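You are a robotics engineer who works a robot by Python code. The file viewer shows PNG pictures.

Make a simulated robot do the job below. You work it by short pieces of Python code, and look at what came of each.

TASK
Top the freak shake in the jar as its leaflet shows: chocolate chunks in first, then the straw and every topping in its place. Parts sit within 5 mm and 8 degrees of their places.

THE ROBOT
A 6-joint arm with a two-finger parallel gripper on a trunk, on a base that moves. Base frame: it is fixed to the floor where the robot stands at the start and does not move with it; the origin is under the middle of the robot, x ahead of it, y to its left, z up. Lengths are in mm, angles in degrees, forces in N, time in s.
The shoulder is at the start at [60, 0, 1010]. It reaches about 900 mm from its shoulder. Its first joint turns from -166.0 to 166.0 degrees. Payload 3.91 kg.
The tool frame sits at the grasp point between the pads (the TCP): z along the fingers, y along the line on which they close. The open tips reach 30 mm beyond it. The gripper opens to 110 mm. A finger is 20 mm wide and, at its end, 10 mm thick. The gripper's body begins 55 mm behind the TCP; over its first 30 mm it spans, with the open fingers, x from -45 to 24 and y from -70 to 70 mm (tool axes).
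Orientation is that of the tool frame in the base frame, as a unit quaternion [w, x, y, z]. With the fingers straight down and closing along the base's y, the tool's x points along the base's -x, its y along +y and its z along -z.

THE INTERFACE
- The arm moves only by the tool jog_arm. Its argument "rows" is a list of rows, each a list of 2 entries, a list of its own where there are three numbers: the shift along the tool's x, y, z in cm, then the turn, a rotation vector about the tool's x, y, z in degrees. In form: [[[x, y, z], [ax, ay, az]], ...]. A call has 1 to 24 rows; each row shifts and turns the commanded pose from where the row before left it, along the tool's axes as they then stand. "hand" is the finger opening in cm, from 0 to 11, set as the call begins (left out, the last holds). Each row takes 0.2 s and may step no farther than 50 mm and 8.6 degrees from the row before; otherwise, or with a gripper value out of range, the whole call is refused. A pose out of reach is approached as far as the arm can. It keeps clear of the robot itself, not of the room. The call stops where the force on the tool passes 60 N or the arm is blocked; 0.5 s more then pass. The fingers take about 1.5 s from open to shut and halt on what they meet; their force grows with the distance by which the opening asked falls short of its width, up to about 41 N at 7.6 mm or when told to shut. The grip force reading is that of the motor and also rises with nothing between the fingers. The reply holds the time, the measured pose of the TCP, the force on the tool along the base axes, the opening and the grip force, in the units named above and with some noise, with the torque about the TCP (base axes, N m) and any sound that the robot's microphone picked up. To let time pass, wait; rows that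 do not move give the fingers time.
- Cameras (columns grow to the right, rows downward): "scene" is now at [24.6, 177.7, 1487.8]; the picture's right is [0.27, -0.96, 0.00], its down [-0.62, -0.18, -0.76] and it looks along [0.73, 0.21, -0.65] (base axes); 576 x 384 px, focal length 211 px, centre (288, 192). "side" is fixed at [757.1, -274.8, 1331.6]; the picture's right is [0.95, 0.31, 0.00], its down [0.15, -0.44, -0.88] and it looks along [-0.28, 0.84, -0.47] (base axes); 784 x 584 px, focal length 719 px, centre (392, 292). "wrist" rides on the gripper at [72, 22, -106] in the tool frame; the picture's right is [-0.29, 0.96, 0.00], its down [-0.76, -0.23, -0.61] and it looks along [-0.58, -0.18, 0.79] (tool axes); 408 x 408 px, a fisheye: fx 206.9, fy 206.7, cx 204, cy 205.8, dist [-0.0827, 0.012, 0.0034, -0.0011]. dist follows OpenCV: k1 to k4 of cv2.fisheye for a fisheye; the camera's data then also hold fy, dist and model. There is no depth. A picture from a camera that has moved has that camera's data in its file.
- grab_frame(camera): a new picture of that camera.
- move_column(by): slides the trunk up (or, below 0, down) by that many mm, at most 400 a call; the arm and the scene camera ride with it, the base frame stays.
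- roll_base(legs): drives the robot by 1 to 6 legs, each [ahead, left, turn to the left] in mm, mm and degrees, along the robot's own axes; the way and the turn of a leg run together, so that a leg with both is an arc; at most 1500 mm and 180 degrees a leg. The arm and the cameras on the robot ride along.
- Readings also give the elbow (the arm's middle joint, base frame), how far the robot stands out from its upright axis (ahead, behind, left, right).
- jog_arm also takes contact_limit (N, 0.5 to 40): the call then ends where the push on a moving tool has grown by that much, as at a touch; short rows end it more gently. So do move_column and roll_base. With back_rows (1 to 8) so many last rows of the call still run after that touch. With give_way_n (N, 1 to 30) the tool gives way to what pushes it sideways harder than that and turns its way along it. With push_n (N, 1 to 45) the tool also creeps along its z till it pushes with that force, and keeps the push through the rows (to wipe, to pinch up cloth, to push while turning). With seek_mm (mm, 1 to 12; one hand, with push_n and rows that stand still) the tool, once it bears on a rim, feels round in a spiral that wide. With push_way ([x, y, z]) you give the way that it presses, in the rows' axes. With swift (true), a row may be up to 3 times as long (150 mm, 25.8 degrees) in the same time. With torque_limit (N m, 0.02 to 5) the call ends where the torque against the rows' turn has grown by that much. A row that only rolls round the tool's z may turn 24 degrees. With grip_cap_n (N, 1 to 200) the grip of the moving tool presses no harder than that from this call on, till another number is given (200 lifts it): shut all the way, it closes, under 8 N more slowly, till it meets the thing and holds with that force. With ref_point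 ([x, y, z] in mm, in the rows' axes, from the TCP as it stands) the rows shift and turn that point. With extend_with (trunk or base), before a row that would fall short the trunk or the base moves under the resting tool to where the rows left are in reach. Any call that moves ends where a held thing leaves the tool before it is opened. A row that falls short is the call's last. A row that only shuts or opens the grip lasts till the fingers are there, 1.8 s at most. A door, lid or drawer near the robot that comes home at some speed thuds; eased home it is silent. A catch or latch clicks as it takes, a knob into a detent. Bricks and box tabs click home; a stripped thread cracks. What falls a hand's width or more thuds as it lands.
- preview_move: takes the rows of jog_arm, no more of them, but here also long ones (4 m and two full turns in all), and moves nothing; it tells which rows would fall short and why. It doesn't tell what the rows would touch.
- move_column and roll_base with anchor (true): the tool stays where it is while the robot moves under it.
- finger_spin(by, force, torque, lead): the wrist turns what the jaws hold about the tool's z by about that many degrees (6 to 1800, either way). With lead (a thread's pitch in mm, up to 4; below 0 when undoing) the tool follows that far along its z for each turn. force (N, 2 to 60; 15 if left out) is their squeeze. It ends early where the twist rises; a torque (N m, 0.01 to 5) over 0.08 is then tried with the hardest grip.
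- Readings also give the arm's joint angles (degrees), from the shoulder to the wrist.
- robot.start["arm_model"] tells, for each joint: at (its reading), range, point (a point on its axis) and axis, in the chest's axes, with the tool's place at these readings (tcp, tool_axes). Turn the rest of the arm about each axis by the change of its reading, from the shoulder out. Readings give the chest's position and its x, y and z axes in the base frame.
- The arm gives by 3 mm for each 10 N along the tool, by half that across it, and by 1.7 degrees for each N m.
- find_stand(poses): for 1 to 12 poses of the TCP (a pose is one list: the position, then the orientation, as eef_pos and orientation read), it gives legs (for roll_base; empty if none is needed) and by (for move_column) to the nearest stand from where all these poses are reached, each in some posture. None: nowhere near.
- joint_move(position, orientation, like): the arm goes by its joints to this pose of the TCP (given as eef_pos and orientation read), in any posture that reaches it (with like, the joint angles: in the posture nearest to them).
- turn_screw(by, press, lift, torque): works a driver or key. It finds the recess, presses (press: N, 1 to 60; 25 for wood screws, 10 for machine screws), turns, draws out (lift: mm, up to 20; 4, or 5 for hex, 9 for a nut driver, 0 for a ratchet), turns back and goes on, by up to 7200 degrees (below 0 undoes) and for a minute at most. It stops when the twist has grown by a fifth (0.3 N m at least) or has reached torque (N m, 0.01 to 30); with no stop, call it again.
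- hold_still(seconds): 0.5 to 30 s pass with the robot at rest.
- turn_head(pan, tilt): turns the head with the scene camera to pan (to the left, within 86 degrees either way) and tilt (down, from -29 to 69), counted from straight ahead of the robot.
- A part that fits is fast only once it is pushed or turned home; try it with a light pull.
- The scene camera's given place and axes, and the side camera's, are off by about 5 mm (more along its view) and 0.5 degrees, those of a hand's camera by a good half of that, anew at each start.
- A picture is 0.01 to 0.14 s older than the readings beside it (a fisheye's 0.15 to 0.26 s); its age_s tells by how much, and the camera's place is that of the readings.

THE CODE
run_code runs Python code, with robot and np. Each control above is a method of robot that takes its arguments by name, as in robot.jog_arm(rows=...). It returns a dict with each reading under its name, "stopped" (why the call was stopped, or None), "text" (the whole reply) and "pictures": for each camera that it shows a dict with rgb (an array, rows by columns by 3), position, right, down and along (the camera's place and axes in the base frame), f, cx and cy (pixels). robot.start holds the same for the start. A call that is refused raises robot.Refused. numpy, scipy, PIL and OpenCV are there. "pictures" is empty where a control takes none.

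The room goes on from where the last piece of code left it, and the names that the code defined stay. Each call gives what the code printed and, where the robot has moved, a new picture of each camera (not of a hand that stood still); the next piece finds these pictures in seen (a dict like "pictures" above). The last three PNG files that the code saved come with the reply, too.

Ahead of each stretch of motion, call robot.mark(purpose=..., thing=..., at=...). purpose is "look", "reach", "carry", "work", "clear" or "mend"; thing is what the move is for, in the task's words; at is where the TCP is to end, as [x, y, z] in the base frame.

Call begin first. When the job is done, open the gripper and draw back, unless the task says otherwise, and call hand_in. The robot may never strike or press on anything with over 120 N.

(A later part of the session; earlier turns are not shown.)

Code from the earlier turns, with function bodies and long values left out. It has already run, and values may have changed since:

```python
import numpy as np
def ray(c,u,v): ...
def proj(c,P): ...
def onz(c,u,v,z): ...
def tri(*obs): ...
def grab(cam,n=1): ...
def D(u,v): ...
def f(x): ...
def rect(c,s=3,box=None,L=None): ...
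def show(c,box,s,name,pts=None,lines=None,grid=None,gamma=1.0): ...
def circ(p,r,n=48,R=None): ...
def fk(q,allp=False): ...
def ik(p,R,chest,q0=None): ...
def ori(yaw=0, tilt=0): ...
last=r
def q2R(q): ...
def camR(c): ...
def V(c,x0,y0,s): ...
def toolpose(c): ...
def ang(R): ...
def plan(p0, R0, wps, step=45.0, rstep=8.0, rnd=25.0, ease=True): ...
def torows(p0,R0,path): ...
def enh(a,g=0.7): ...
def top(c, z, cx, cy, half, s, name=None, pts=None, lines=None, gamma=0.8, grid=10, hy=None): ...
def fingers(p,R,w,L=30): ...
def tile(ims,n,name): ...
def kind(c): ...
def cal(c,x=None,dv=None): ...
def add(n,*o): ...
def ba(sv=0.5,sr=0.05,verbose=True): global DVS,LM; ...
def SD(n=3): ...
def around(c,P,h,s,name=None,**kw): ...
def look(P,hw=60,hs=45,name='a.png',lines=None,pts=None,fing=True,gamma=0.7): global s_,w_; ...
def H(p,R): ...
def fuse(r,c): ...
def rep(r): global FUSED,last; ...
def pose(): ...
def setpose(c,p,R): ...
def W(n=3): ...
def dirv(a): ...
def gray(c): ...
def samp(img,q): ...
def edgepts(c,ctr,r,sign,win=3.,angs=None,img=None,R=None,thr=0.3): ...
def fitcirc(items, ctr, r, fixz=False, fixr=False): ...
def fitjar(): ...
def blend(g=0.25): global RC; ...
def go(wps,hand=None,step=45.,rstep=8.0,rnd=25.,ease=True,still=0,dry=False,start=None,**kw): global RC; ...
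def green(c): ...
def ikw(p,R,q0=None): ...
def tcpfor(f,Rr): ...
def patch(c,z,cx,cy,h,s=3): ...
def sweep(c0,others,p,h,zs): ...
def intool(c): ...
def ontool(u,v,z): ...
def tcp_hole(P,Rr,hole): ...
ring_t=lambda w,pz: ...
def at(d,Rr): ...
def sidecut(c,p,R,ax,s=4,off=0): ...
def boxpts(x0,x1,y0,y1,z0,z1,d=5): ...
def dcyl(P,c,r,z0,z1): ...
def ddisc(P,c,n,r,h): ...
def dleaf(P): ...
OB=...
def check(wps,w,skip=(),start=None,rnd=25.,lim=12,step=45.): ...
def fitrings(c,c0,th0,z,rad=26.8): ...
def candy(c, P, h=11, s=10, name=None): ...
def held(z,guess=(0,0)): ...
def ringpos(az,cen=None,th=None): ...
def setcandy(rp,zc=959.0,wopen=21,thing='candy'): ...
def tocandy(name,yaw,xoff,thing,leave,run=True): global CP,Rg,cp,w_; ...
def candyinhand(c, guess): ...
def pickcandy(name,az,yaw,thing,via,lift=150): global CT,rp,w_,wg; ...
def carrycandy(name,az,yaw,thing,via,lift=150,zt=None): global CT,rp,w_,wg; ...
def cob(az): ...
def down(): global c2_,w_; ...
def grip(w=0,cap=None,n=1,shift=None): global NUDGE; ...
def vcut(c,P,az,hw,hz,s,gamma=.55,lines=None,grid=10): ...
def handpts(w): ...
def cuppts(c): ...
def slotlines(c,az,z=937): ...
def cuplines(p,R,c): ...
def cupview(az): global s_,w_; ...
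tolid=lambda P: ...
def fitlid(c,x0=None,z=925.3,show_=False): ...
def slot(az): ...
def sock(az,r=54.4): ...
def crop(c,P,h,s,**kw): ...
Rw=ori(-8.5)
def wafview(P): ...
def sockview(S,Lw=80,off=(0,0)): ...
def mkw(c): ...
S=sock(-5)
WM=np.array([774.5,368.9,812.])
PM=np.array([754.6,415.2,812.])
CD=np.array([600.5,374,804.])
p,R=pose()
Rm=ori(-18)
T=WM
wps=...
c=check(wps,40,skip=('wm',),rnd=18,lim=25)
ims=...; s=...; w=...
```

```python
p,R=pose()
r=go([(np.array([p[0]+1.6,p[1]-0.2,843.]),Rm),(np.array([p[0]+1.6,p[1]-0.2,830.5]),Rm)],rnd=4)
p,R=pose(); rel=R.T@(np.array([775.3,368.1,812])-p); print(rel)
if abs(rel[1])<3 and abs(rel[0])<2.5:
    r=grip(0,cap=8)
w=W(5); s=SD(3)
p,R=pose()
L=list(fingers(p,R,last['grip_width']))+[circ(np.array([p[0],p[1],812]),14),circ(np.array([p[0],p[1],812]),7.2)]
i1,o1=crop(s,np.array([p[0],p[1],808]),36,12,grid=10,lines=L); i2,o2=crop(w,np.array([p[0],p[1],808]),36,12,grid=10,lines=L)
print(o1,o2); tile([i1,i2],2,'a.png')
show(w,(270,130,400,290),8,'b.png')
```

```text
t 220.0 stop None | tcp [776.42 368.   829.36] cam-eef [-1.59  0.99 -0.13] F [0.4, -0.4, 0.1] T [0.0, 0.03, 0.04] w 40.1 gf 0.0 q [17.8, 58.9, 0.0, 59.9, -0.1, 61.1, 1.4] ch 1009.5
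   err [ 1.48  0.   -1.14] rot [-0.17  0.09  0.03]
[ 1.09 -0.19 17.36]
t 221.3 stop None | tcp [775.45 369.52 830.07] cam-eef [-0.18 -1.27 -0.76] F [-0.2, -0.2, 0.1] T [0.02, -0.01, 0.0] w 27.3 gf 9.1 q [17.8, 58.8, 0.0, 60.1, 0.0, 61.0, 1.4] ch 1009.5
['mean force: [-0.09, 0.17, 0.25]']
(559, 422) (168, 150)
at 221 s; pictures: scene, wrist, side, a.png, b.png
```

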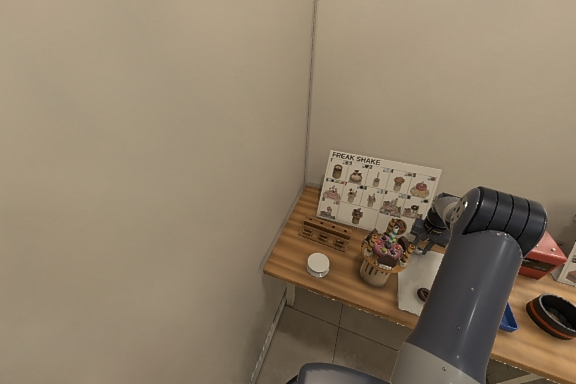

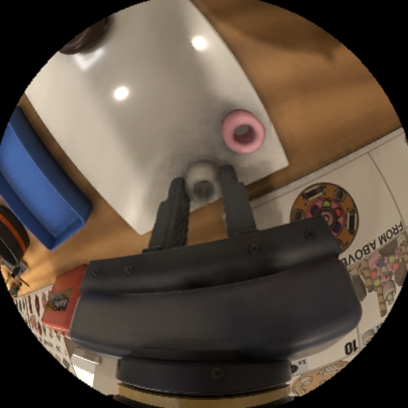

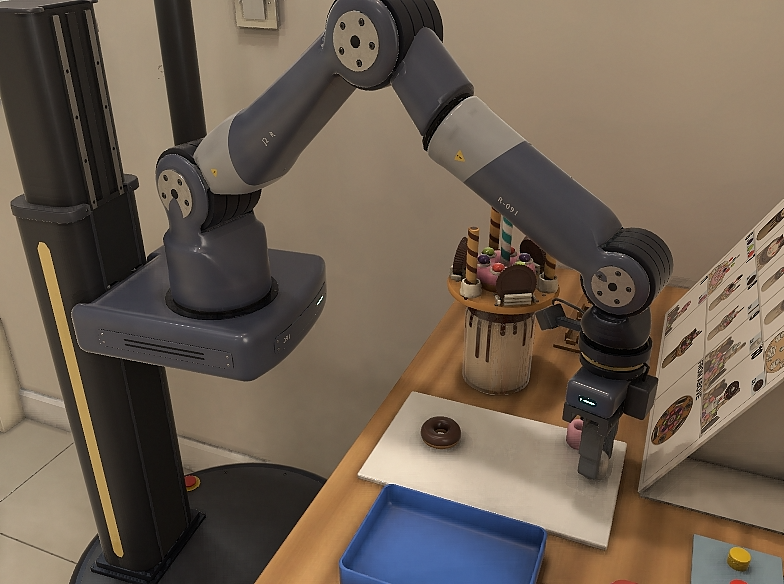

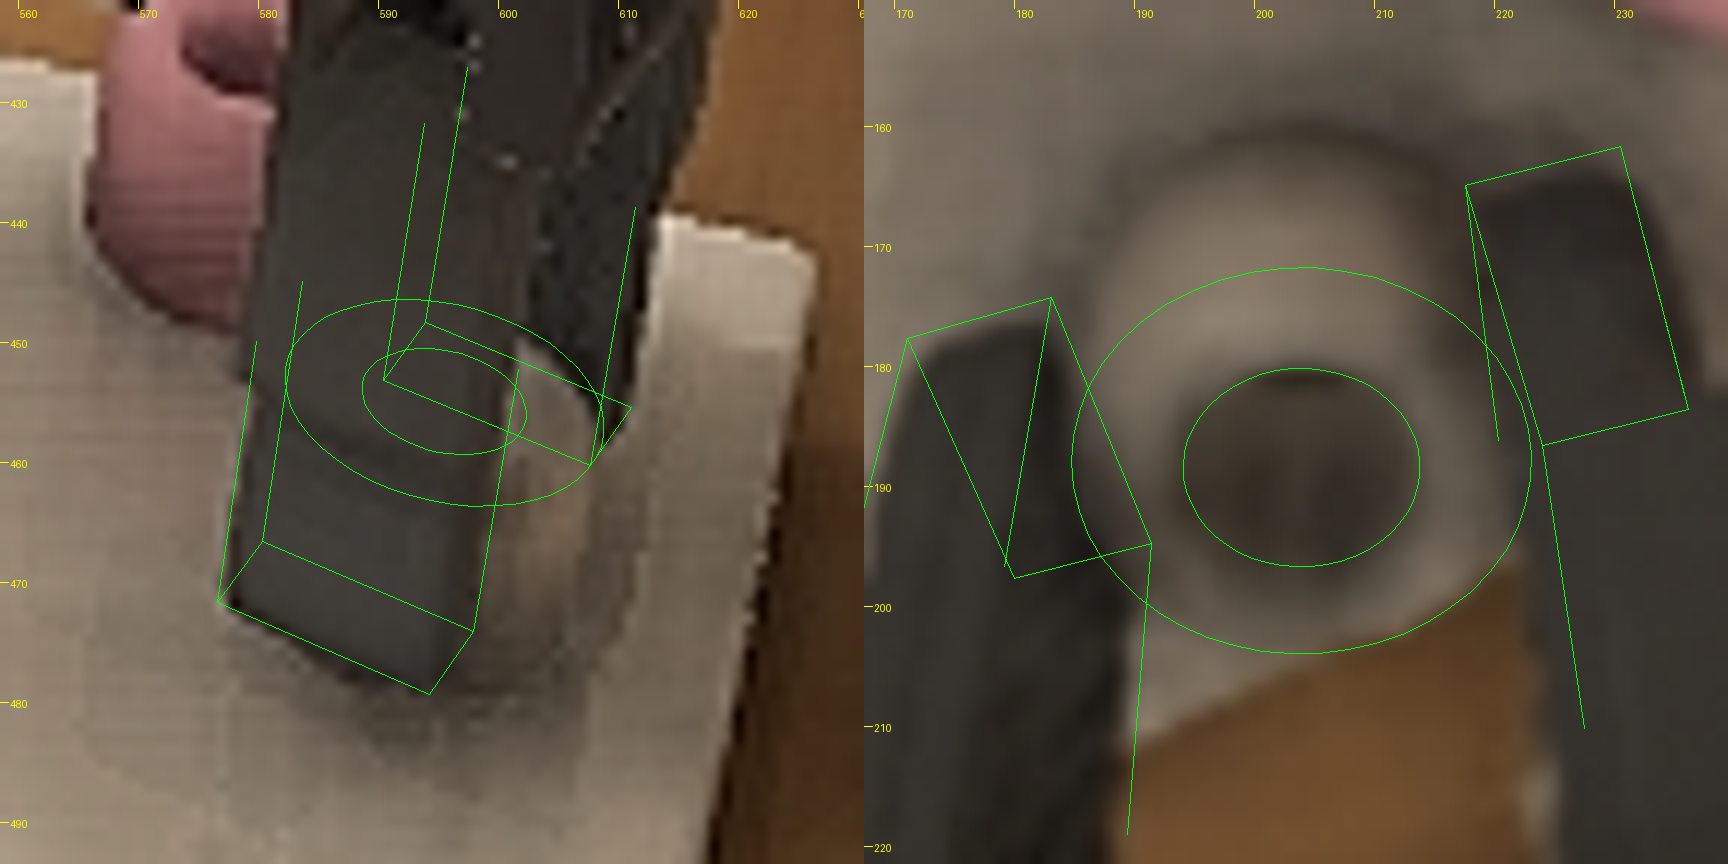

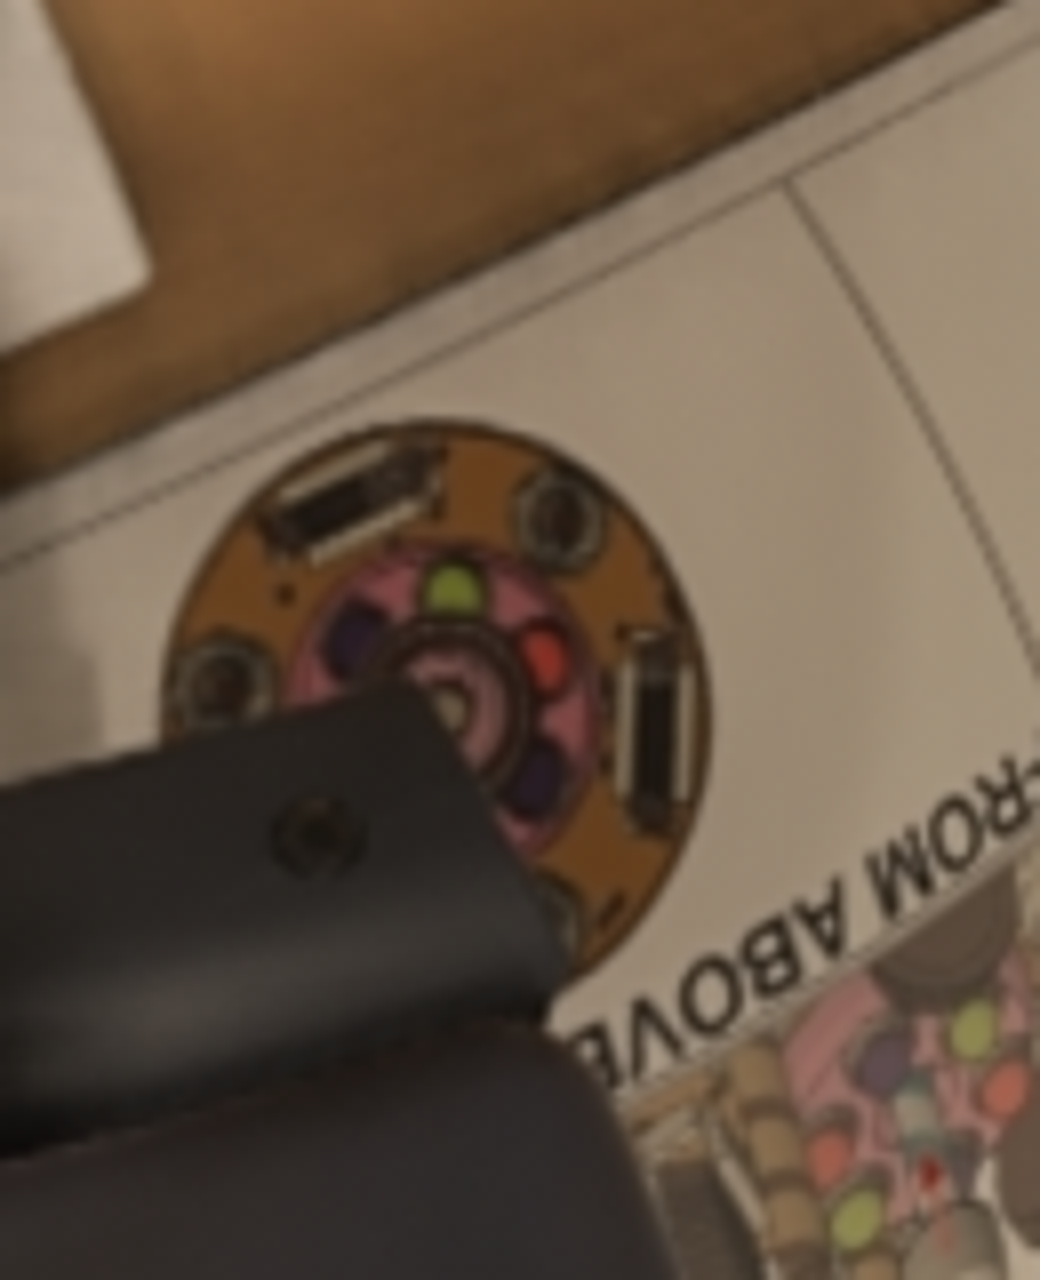

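```python
p,R=pose()
MZ=17.8
HELD=np.array([[14*np.cos(a),14*np.sin(a),z] for z in (MZ,MZ+12,MZ+25) for a in np.arange(12)*np.pi/6])
del OB['wm']
Rs=ori(10)
A=np.array([635.7,528.2,1032.3])
wps=[(p+[0,0,60],Rm),(np.array([735,425,1075.]),None),(np.array([A[0]+1.5,A[1]-1.5,1102.]),Rs),(np.array([A[0]+1.5,A[1]-1.5,1083.]),Rs)]
c=check(wps,28,rnd=14,lim=25)
def threadview(r0,zt,zb,off=(0,0),h=30):
    p,R=pose()
    Pt=p+R@np.array([off[0],off[1],zt]); Pb=p+R@np.array([off[0],off[1],zb])
    B=np.array([A[0],A[1],960.])
    L=[circ(Pt,r0),circ(Pb,r0),circ(Pt,7.2),circ(Pb,7.2),circ(A,6),circ(B,6),circ((A+B)/2,6),np.array([A,B])]
    sc=int(420/h)
    i1,o1=crop(s,A+[0,0,5],h,sc,grid=10,lines=L,gamma=0.8); i2,o2=crop(w,A+[0,0,5],h+5,int(420/(h+5)),grid=10,lines=L,gamma=0.7)
    i3,_=crop(s,A+[0,0,5],h,sc,grid=10,gamma=0.8); i4,_=crop(w,A+[0,0,5],h+5,int(420/(h+5)),grid=10,gamma=0.7)
    tile([i1,i2,i3,i4],2,'a.png'); print(o1,o2,'bottom',Pb,'straw',A)
if all(v[0]>10 or k[1] in('tray','pm','straw') for k,v in c.items()):
    robot.mark(purpose="carry",thing="white marshmallow",at=[A[0],A[1],995])
    r=go(wps,rnd=14)
    w=W(6); s=SD(5); threadview(14,MZ,MZ+25)
```

```text
clearance {('fing', 'tray'): (4.6, 0.0), ('fing', 'pm'): (12.2, 0.03), ('fing', 'straw'): (9.1, 0.98)} rows 11
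t 224.0 stop None | tcp [ 637.19  525.58 1083.43] cam-eef [-0.03 -2.06  0.42] F [1.3, -0.3, -0.5] T [-0.01, 0.02, 0.02] w 27.4 gf 9.8 q [2.4, 18.2, 0.0, 79.8, 0.2, 81.8, -11.1] ch 1010.0
   err [-0.01 -1.12  0.43] rot [ 0.15 -0.2  -0.08]
(479, 166) (172, 134) bottom [ 637.34  525.69 1040.63] straw [ 635.7  528.2 1032.3]
at 224 s; pictures: scene, wrist, side, a.png
```

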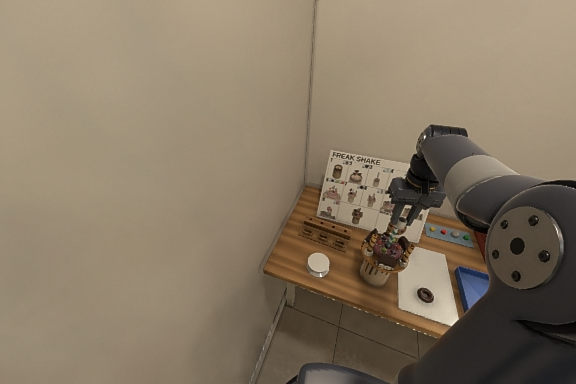

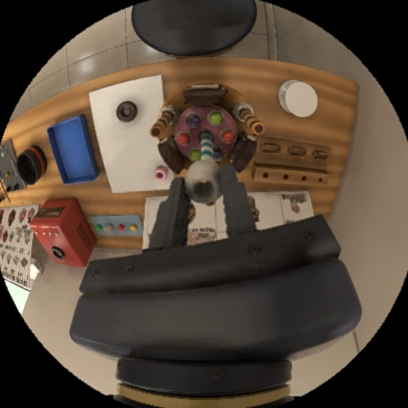

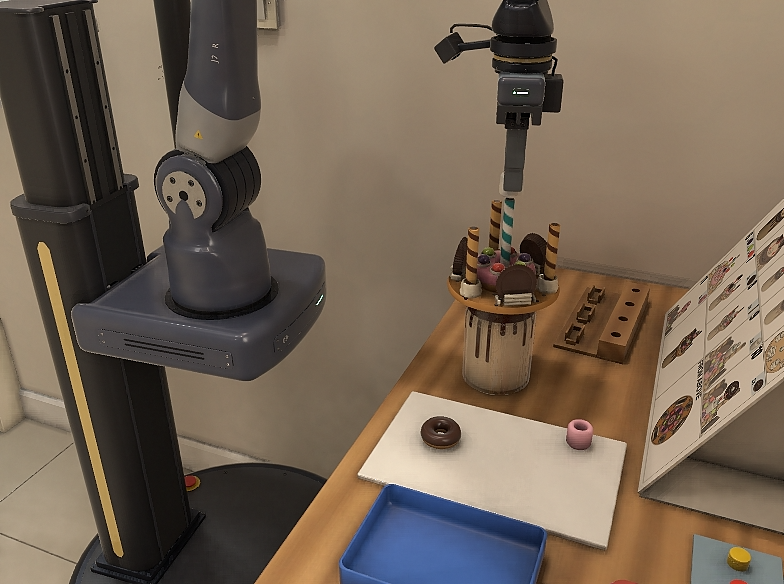

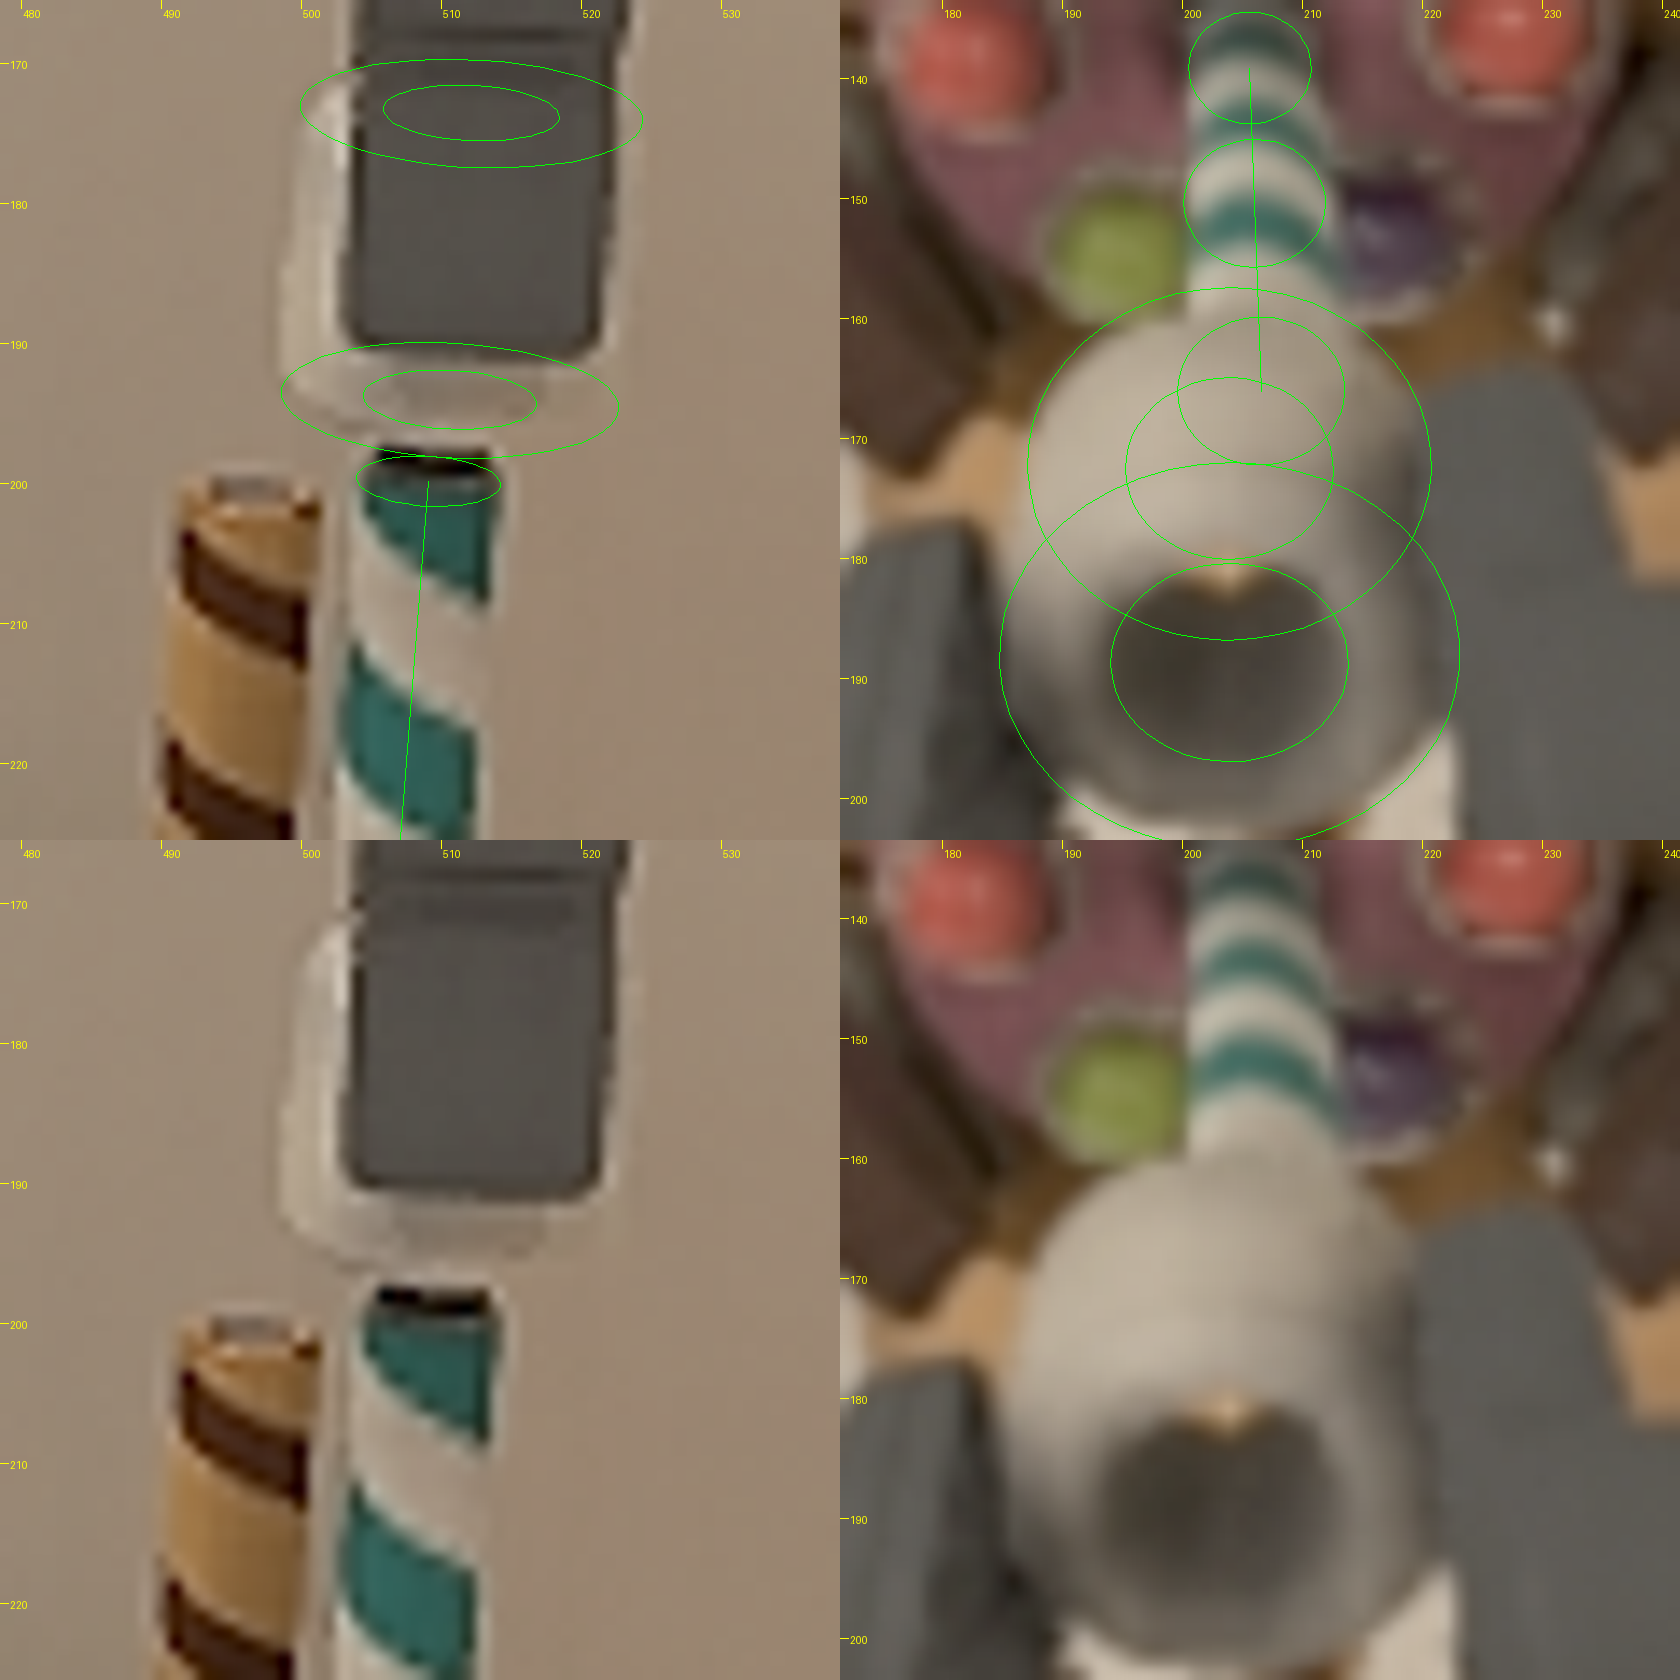

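```python
p,R=pose()
r=go([(np.array([p[0]-1.4,p[1]+3.1,p[2]-5.5]),Rs)],step=5)
w=W(6); s=SD(5); threadview(14,MZ,MZ+25,(0,-0.4))
```

```text
t 225.0 stop None | tcp [ 636.61  529.3  1078.22] cam-eef [ 0.02 -0.34  0.72] F [0.8, -0.3, 0.6] T [0.0, -0.01, 0.0] w 27.4 gf 9.7 q [1.9, 18.2, 0.0, 80.7, 0.3, 80.8, -10.5] ch 1010.0
   err [0.82 0.62 0.29] rot [ 0.18 -0.17 -0.16]
(479, 166) (167, 138) bottom [ 636.8   529.04 1035.42] straw [ 635.7  528.2 1032.3]
at 225 s; pictures: scene, wrist, side, a.png
```

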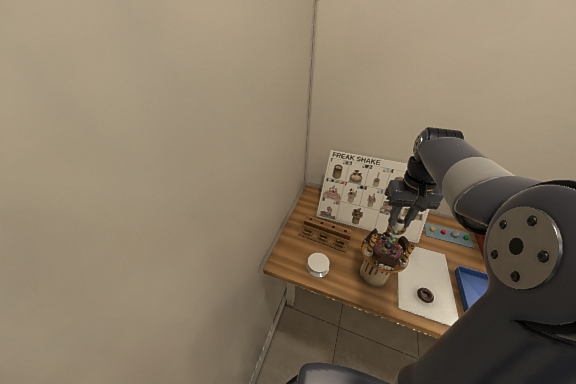

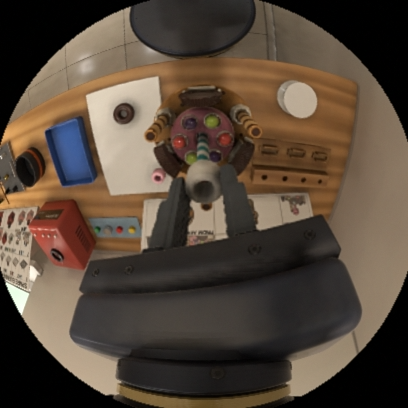

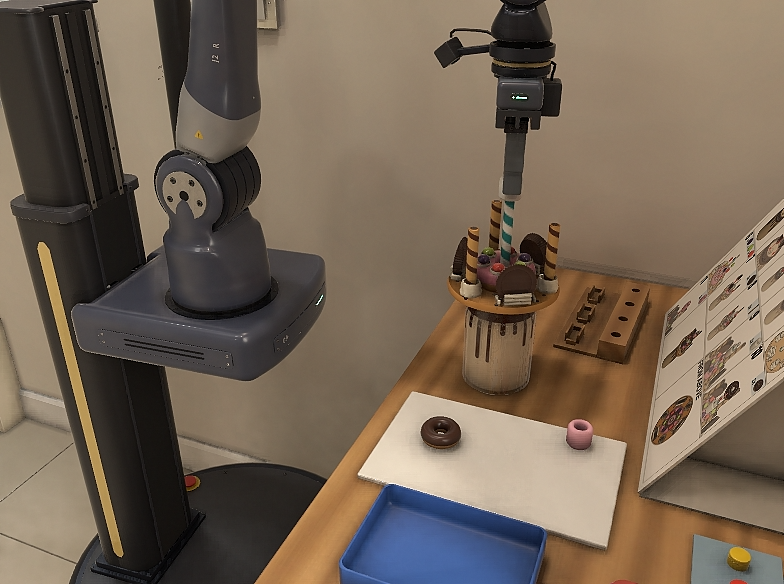

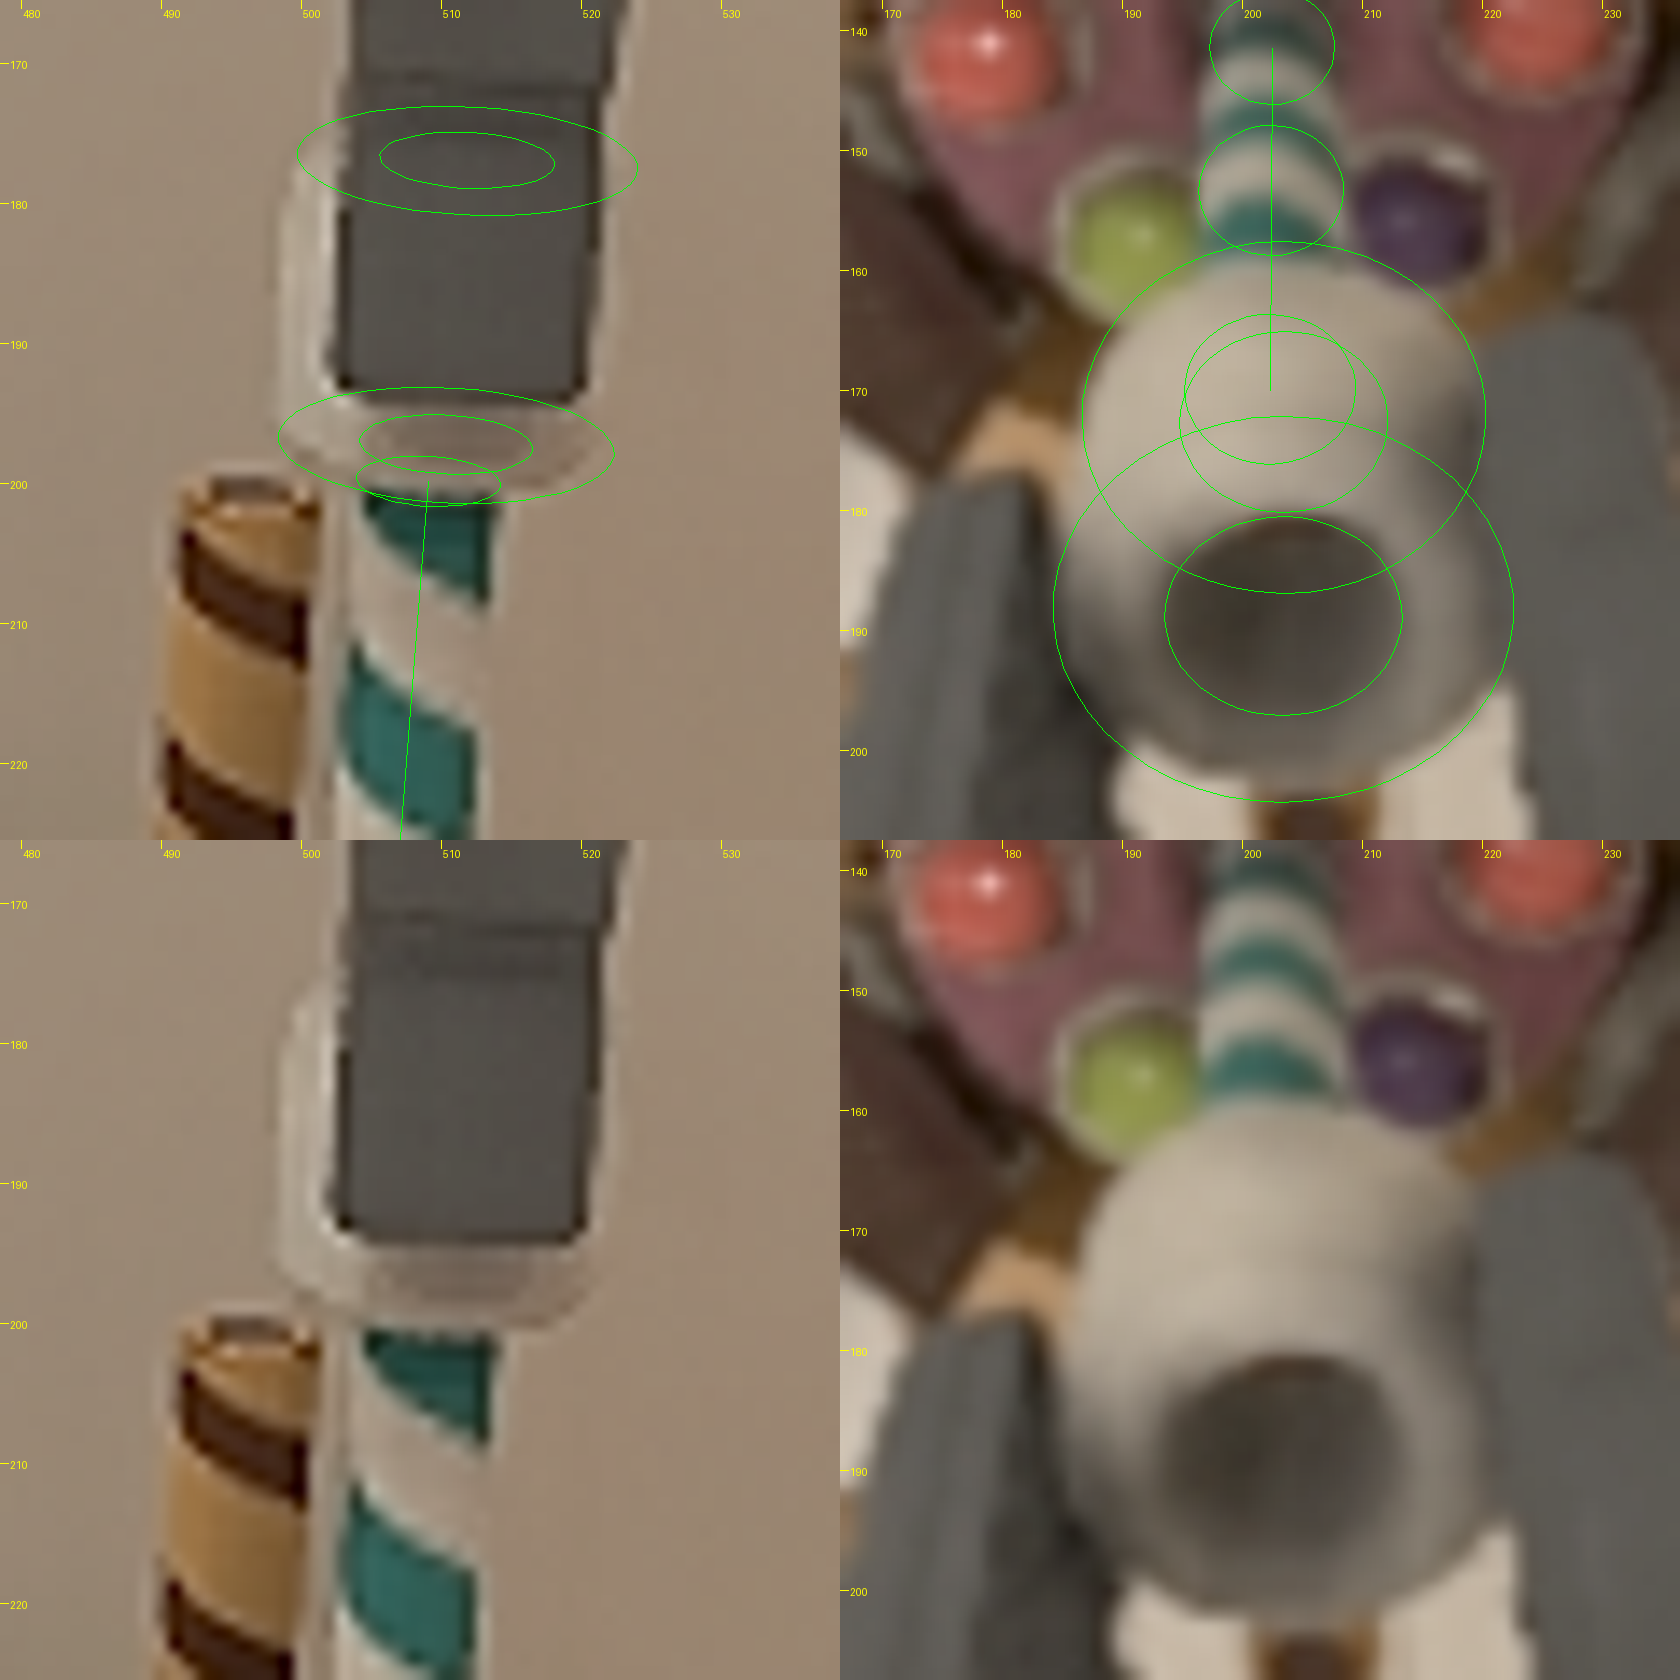

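```python
def rowsdown(dxy,first,total,slow=2.5,fast=5.0,**kw):
    p,R=pose()
    q=p+np.array([dxy[0],dxy[1],0])
    zs=list(np.arange(slow,first+1e-6,slow)); n=int(np.ceil((total-zs[-1])/fast))
    zs+=list(np.linspace(zs[-1],total,n+1)[1:])
    return [(q-[0,0,z],Rs) for z in zs]
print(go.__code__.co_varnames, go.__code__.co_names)
p,R=pose()
r=go([(p+[-0.6,-0.2,-2],Rs),(p+[-0.6,-0.2,-12],Rs)],step=2.5,rnd=0,ease=False,contact_limit=2.0)
if r['stopped'] is None:
    p,R=pose()
    r=go([(np.array([p[0],p[1],995.5]),Rs)],step=5,rnd=0,ease=False,contact_limit=2.5)
w=W(4); s=SD(4)
tile([around(s,np.array([635.5,528,975.]),45,9),around(w,np.array([635.5,528,965.]),50,8)],2,'a.png')
```

```text
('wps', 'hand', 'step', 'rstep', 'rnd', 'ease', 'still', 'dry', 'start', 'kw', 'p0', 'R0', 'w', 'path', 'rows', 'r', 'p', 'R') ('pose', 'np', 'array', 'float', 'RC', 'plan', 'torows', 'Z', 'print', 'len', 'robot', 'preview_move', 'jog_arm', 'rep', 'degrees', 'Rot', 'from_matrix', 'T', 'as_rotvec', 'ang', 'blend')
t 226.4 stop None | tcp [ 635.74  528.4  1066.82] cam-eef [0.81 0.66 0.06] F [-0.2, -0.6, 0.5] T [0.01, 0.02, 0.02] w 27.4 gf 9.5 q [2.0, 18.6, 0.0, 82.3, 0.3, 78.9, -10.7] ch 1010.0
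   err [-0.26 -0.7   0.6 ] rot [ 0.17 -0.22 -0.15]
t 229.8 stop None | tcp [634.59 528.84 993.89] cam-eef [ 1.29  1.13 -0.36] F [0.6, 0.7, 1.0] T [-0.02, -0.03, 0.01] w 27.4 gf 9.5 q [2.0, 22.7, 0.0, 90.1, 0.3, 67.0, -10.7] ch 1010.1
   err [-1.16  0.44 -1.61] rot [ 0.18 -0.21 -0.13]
at 230 s; pictures: scene, wrist, side, a.png
```

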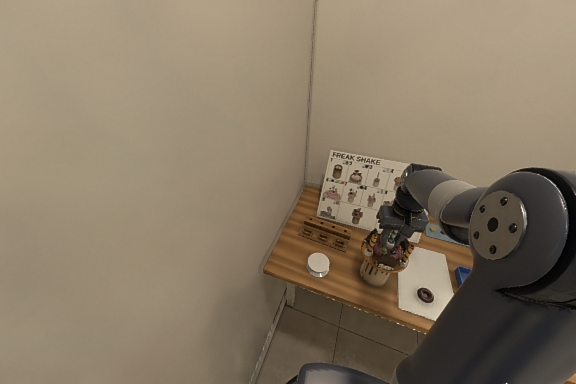

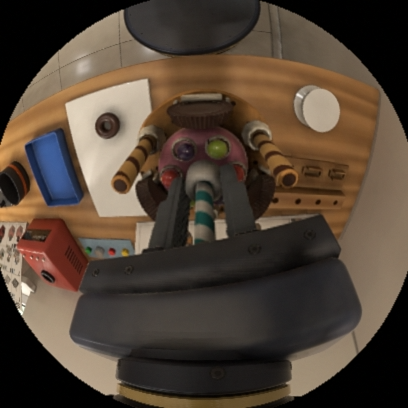

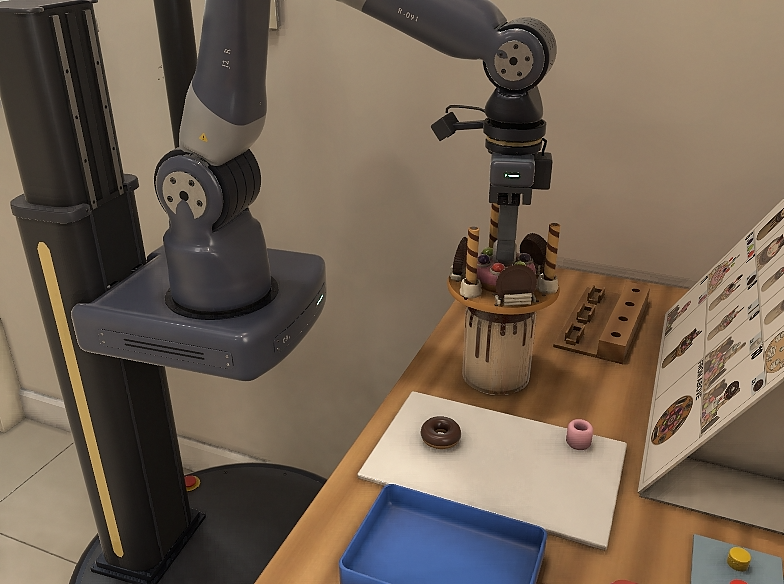

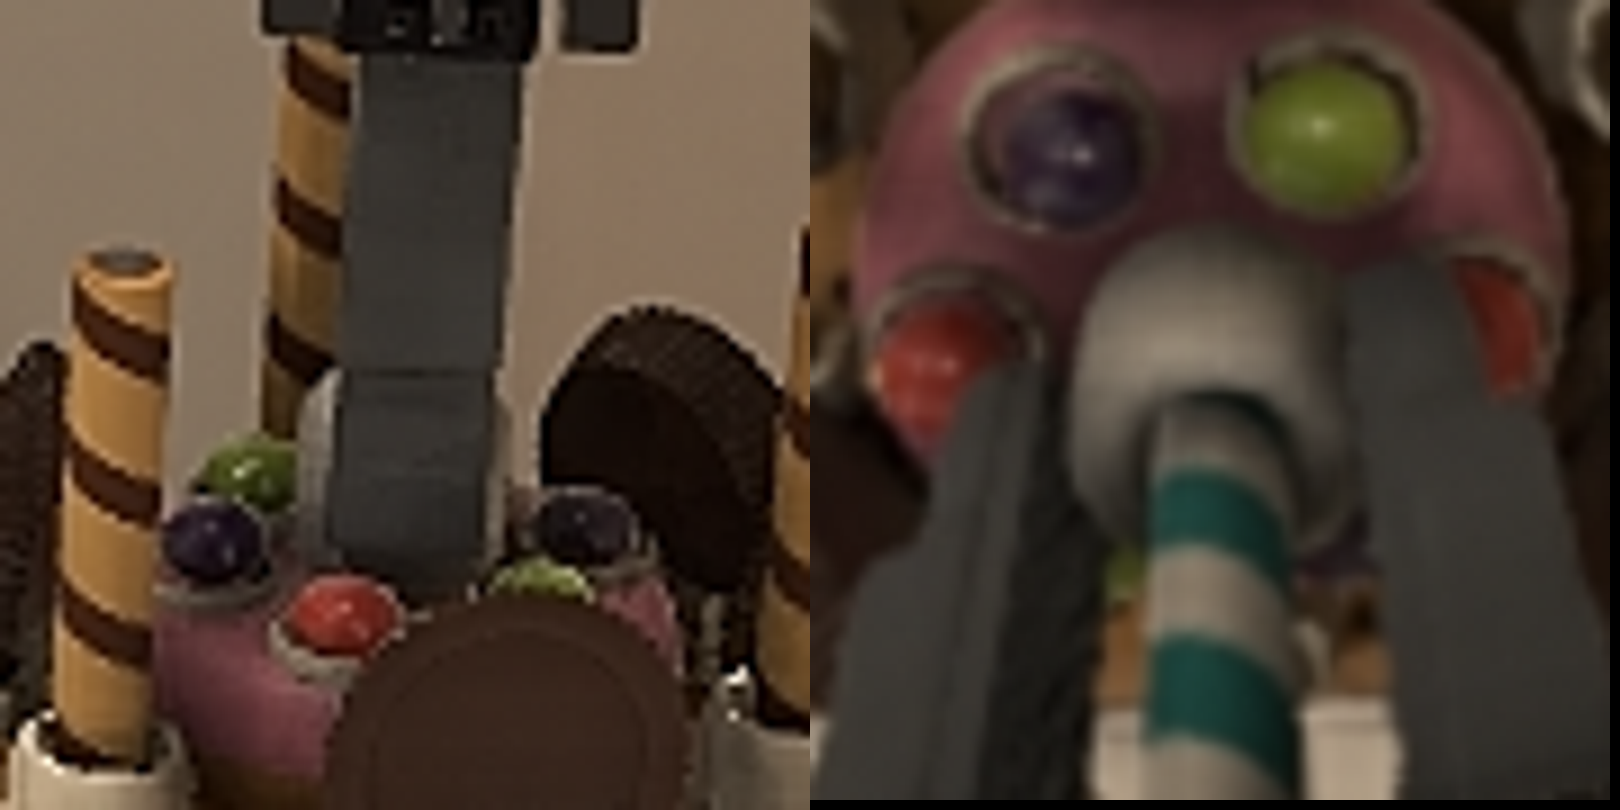

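```python
p,R=pose()
robot.mark(purpose="clear",thing="white marshmallow",at=[p[0],p[1],1072])
r=grip(36); HELD=None
p,R=pose()
r=go([(np.array([635.6,528.5,1072.]),Rs)])
w=W(4); s=SD(4)
Rd=ori(-5)
T=CD=np.array([602,374,804.])
wps=[(np.array([625,460,1080.]),None),(np.array([604,378,1020.]),Rd),(np.array([T[0]+0.5,T[1]+1.5,846.]),Rd)]
c=check(wps,58,skip=('choc',),rnd=30,lim=30)
c2=check([(np.array([T[0],T[1],820.]),Rd)],58,skip=('choc',),start=wps[-1],lim=30)
tile([around(s,np.array([635.5,528,975.]),50,9),around(w,np.array([635.5,528,965.]),50,9)],2,'a.png')
top(w,796,602,374,36,12,name='b.png',lines=[circ(np.array([602,374,796.]),23)],grid=5)
```

```text
t 230.4 stop None | tcp [634.15 530.12 993.65] cam-eef [-1.18 -0.6  -0.17] F [0.8, 0.3, 0.1] T [-0.01, 0.01, 0.02] w 36.3 gf 0.0 q [1.9, 22.7, 0.0, 90.3, 0.3, 66.9, -10.7] ch 1010.0
['mean force: [0.07, 0.2, 0.59]']
t 231.6 stop None | tcp [ 635.9   527.38 1072.99] cam-eef [ 0.01 -0.72 -0.38] F [0.4, 0.4, 0.8] T [-0.03, -0.01, -0.03] w 36.3 gf 0.0 q [2.0, 18.6, 0.0, 81.3, 0.1, 80.3, -10.6] ch 1010.0
   err [ 0.3  -1.12  0.99] rot [ 0.08  0.22 -0.15]
clearance {('fing', 'straw'): (12.3, 0.15), ('fing', 'w235'): (19.9, 0.31), ('body', 'lid'): (21.0, 0.81), ('body', 's295'): (27.5, 0.8), ('fing', 'tray'): (29.0, 0.98)} rows 9
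clearance {('body', 'lid'): (21.7, 0.0), ('body', 's295'): (28.3, 0.0), ('fing', 'tray'): (3.0, 0.94)} rows 3
at 232 s; pictures: scene, wrist, side, a.png, b.png
```

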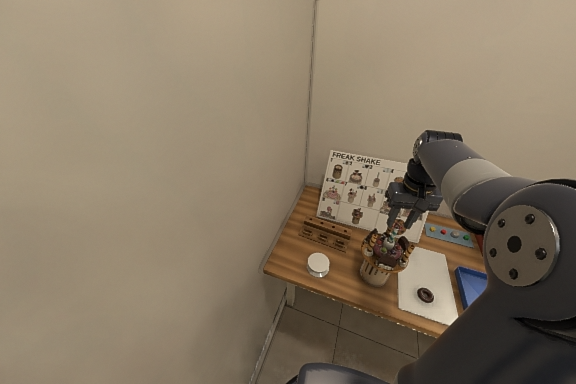

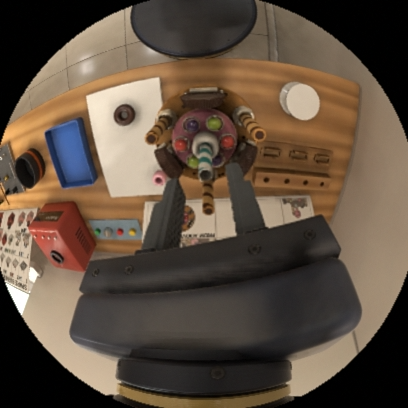

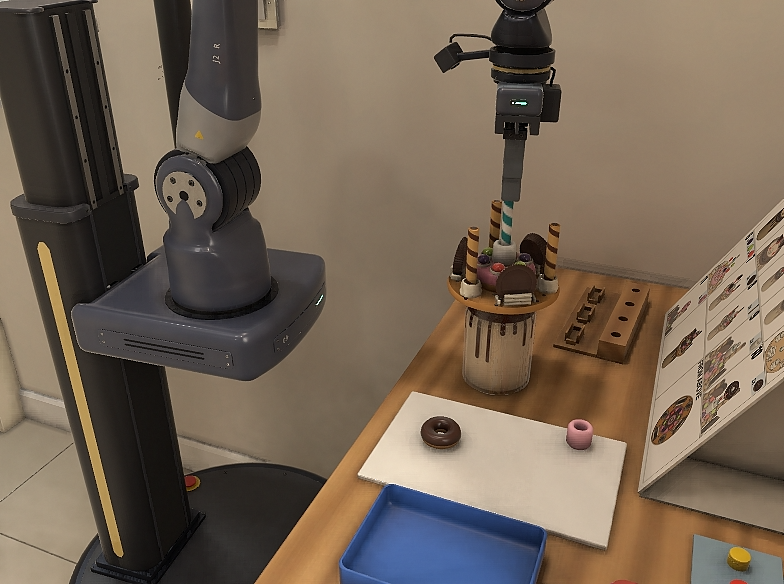

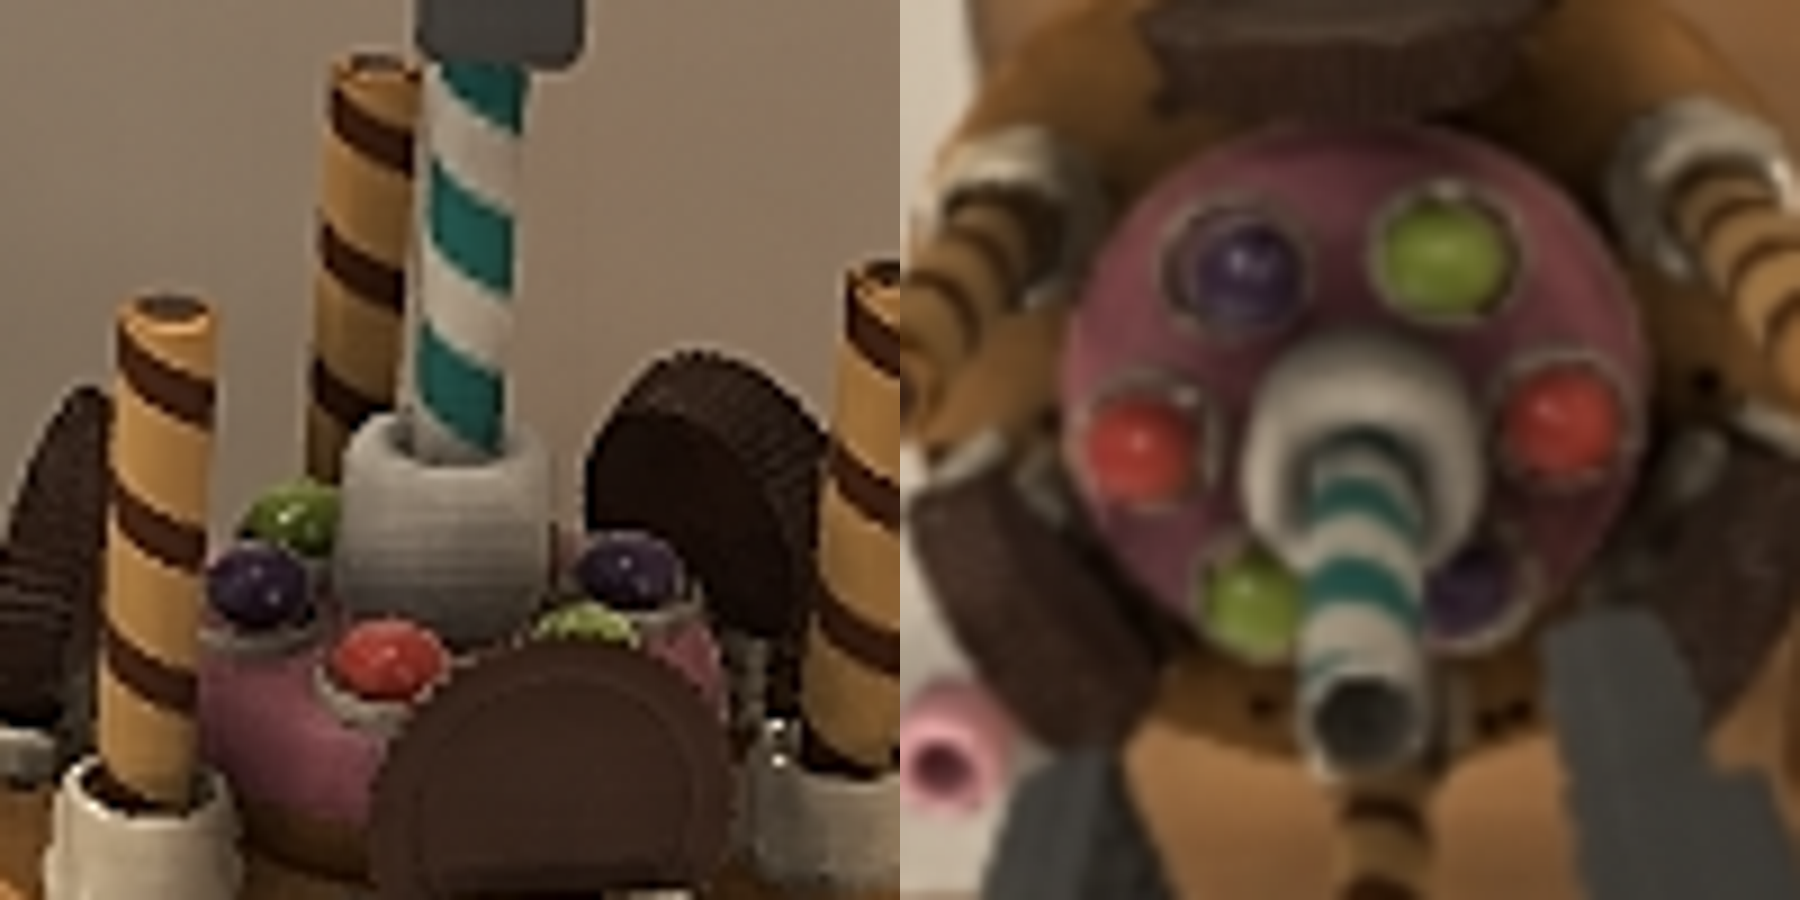

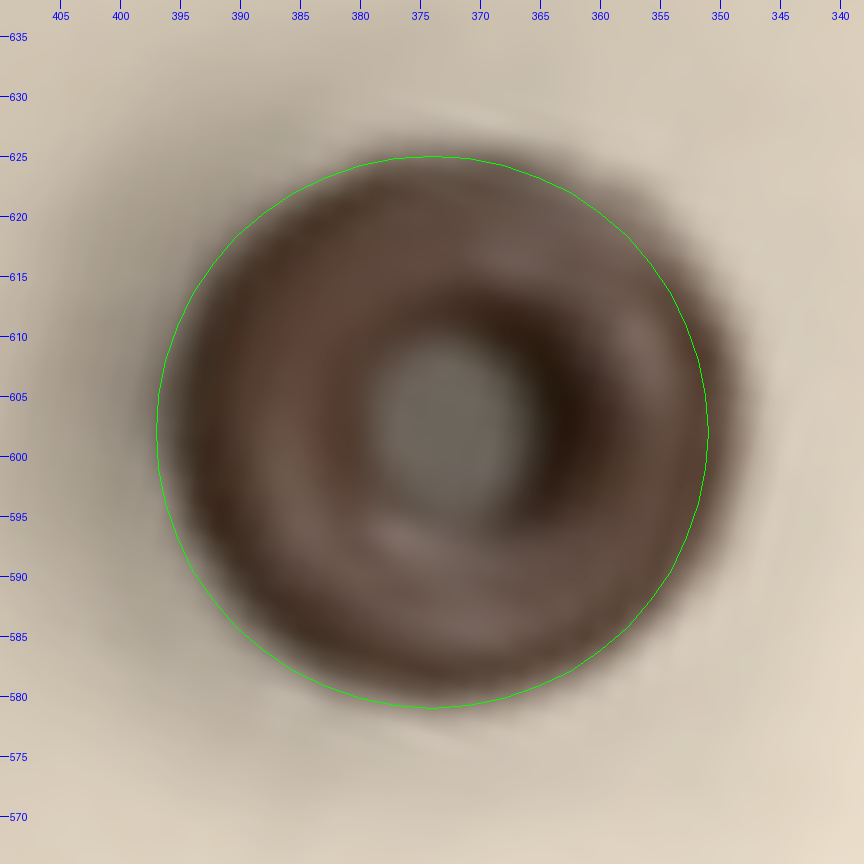

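```python
OB['wmOn']=lambda P: dcyl(P,A[:2],14,948,974)
T=CD=np.array([602.5,372.3,804.])
wps=[(np.array([625,460,1082.]),None),(np.array([604,372,1030.]),Rd),(np.array([T[0]+0.5,T[1]+1.0,846.]),Rd)]
c=check(wps,58,skip=('choc',),rnd=30,lim=30)
robot.mark(purpose="reach",thing="chocolate doughnut",at=[T[0],T[1],820])
r=go(wps,hand=58,rnd=30)
w=W(5); s=SD(3)
p,R=pose()
tile([top(w,796,602,372,36,12,lines=[circ(np.array([T[0],T[1],796.]),23),circ(np.array([T[0],T[1],796.]),7.5)],grid=5),around(s,np.array([T[0],T[1],810.]),48,9)],2,'a.png')
```

```text
clearance {('fing', 'straw'): (13.0, 0.07), ('fing', 'w235'): (25.2, 0.3), ('body', 'lid'): (23.7, 0.98), ('fing', 'tray'): (29.0, 0.98)} rows 9
t 233.7 stop None | tcp [604.4  371.39 843.5 ] cam-eef [-0.01 -1.05  0.01] F [0.0, -0.1, 0.3] T [-0.01, 0.01, -0.02] w 58.2 gf 0.0 q [24.1, 38.6, 0.0, 97.7, -0.2, 43.6, -17.7] ch 1010.1
   err [ 1.4  -1.91 -2.5 ] rot [-0.14  0.09  0.02]
at 234 s; pictures: scene, wrist, side, a.png
```

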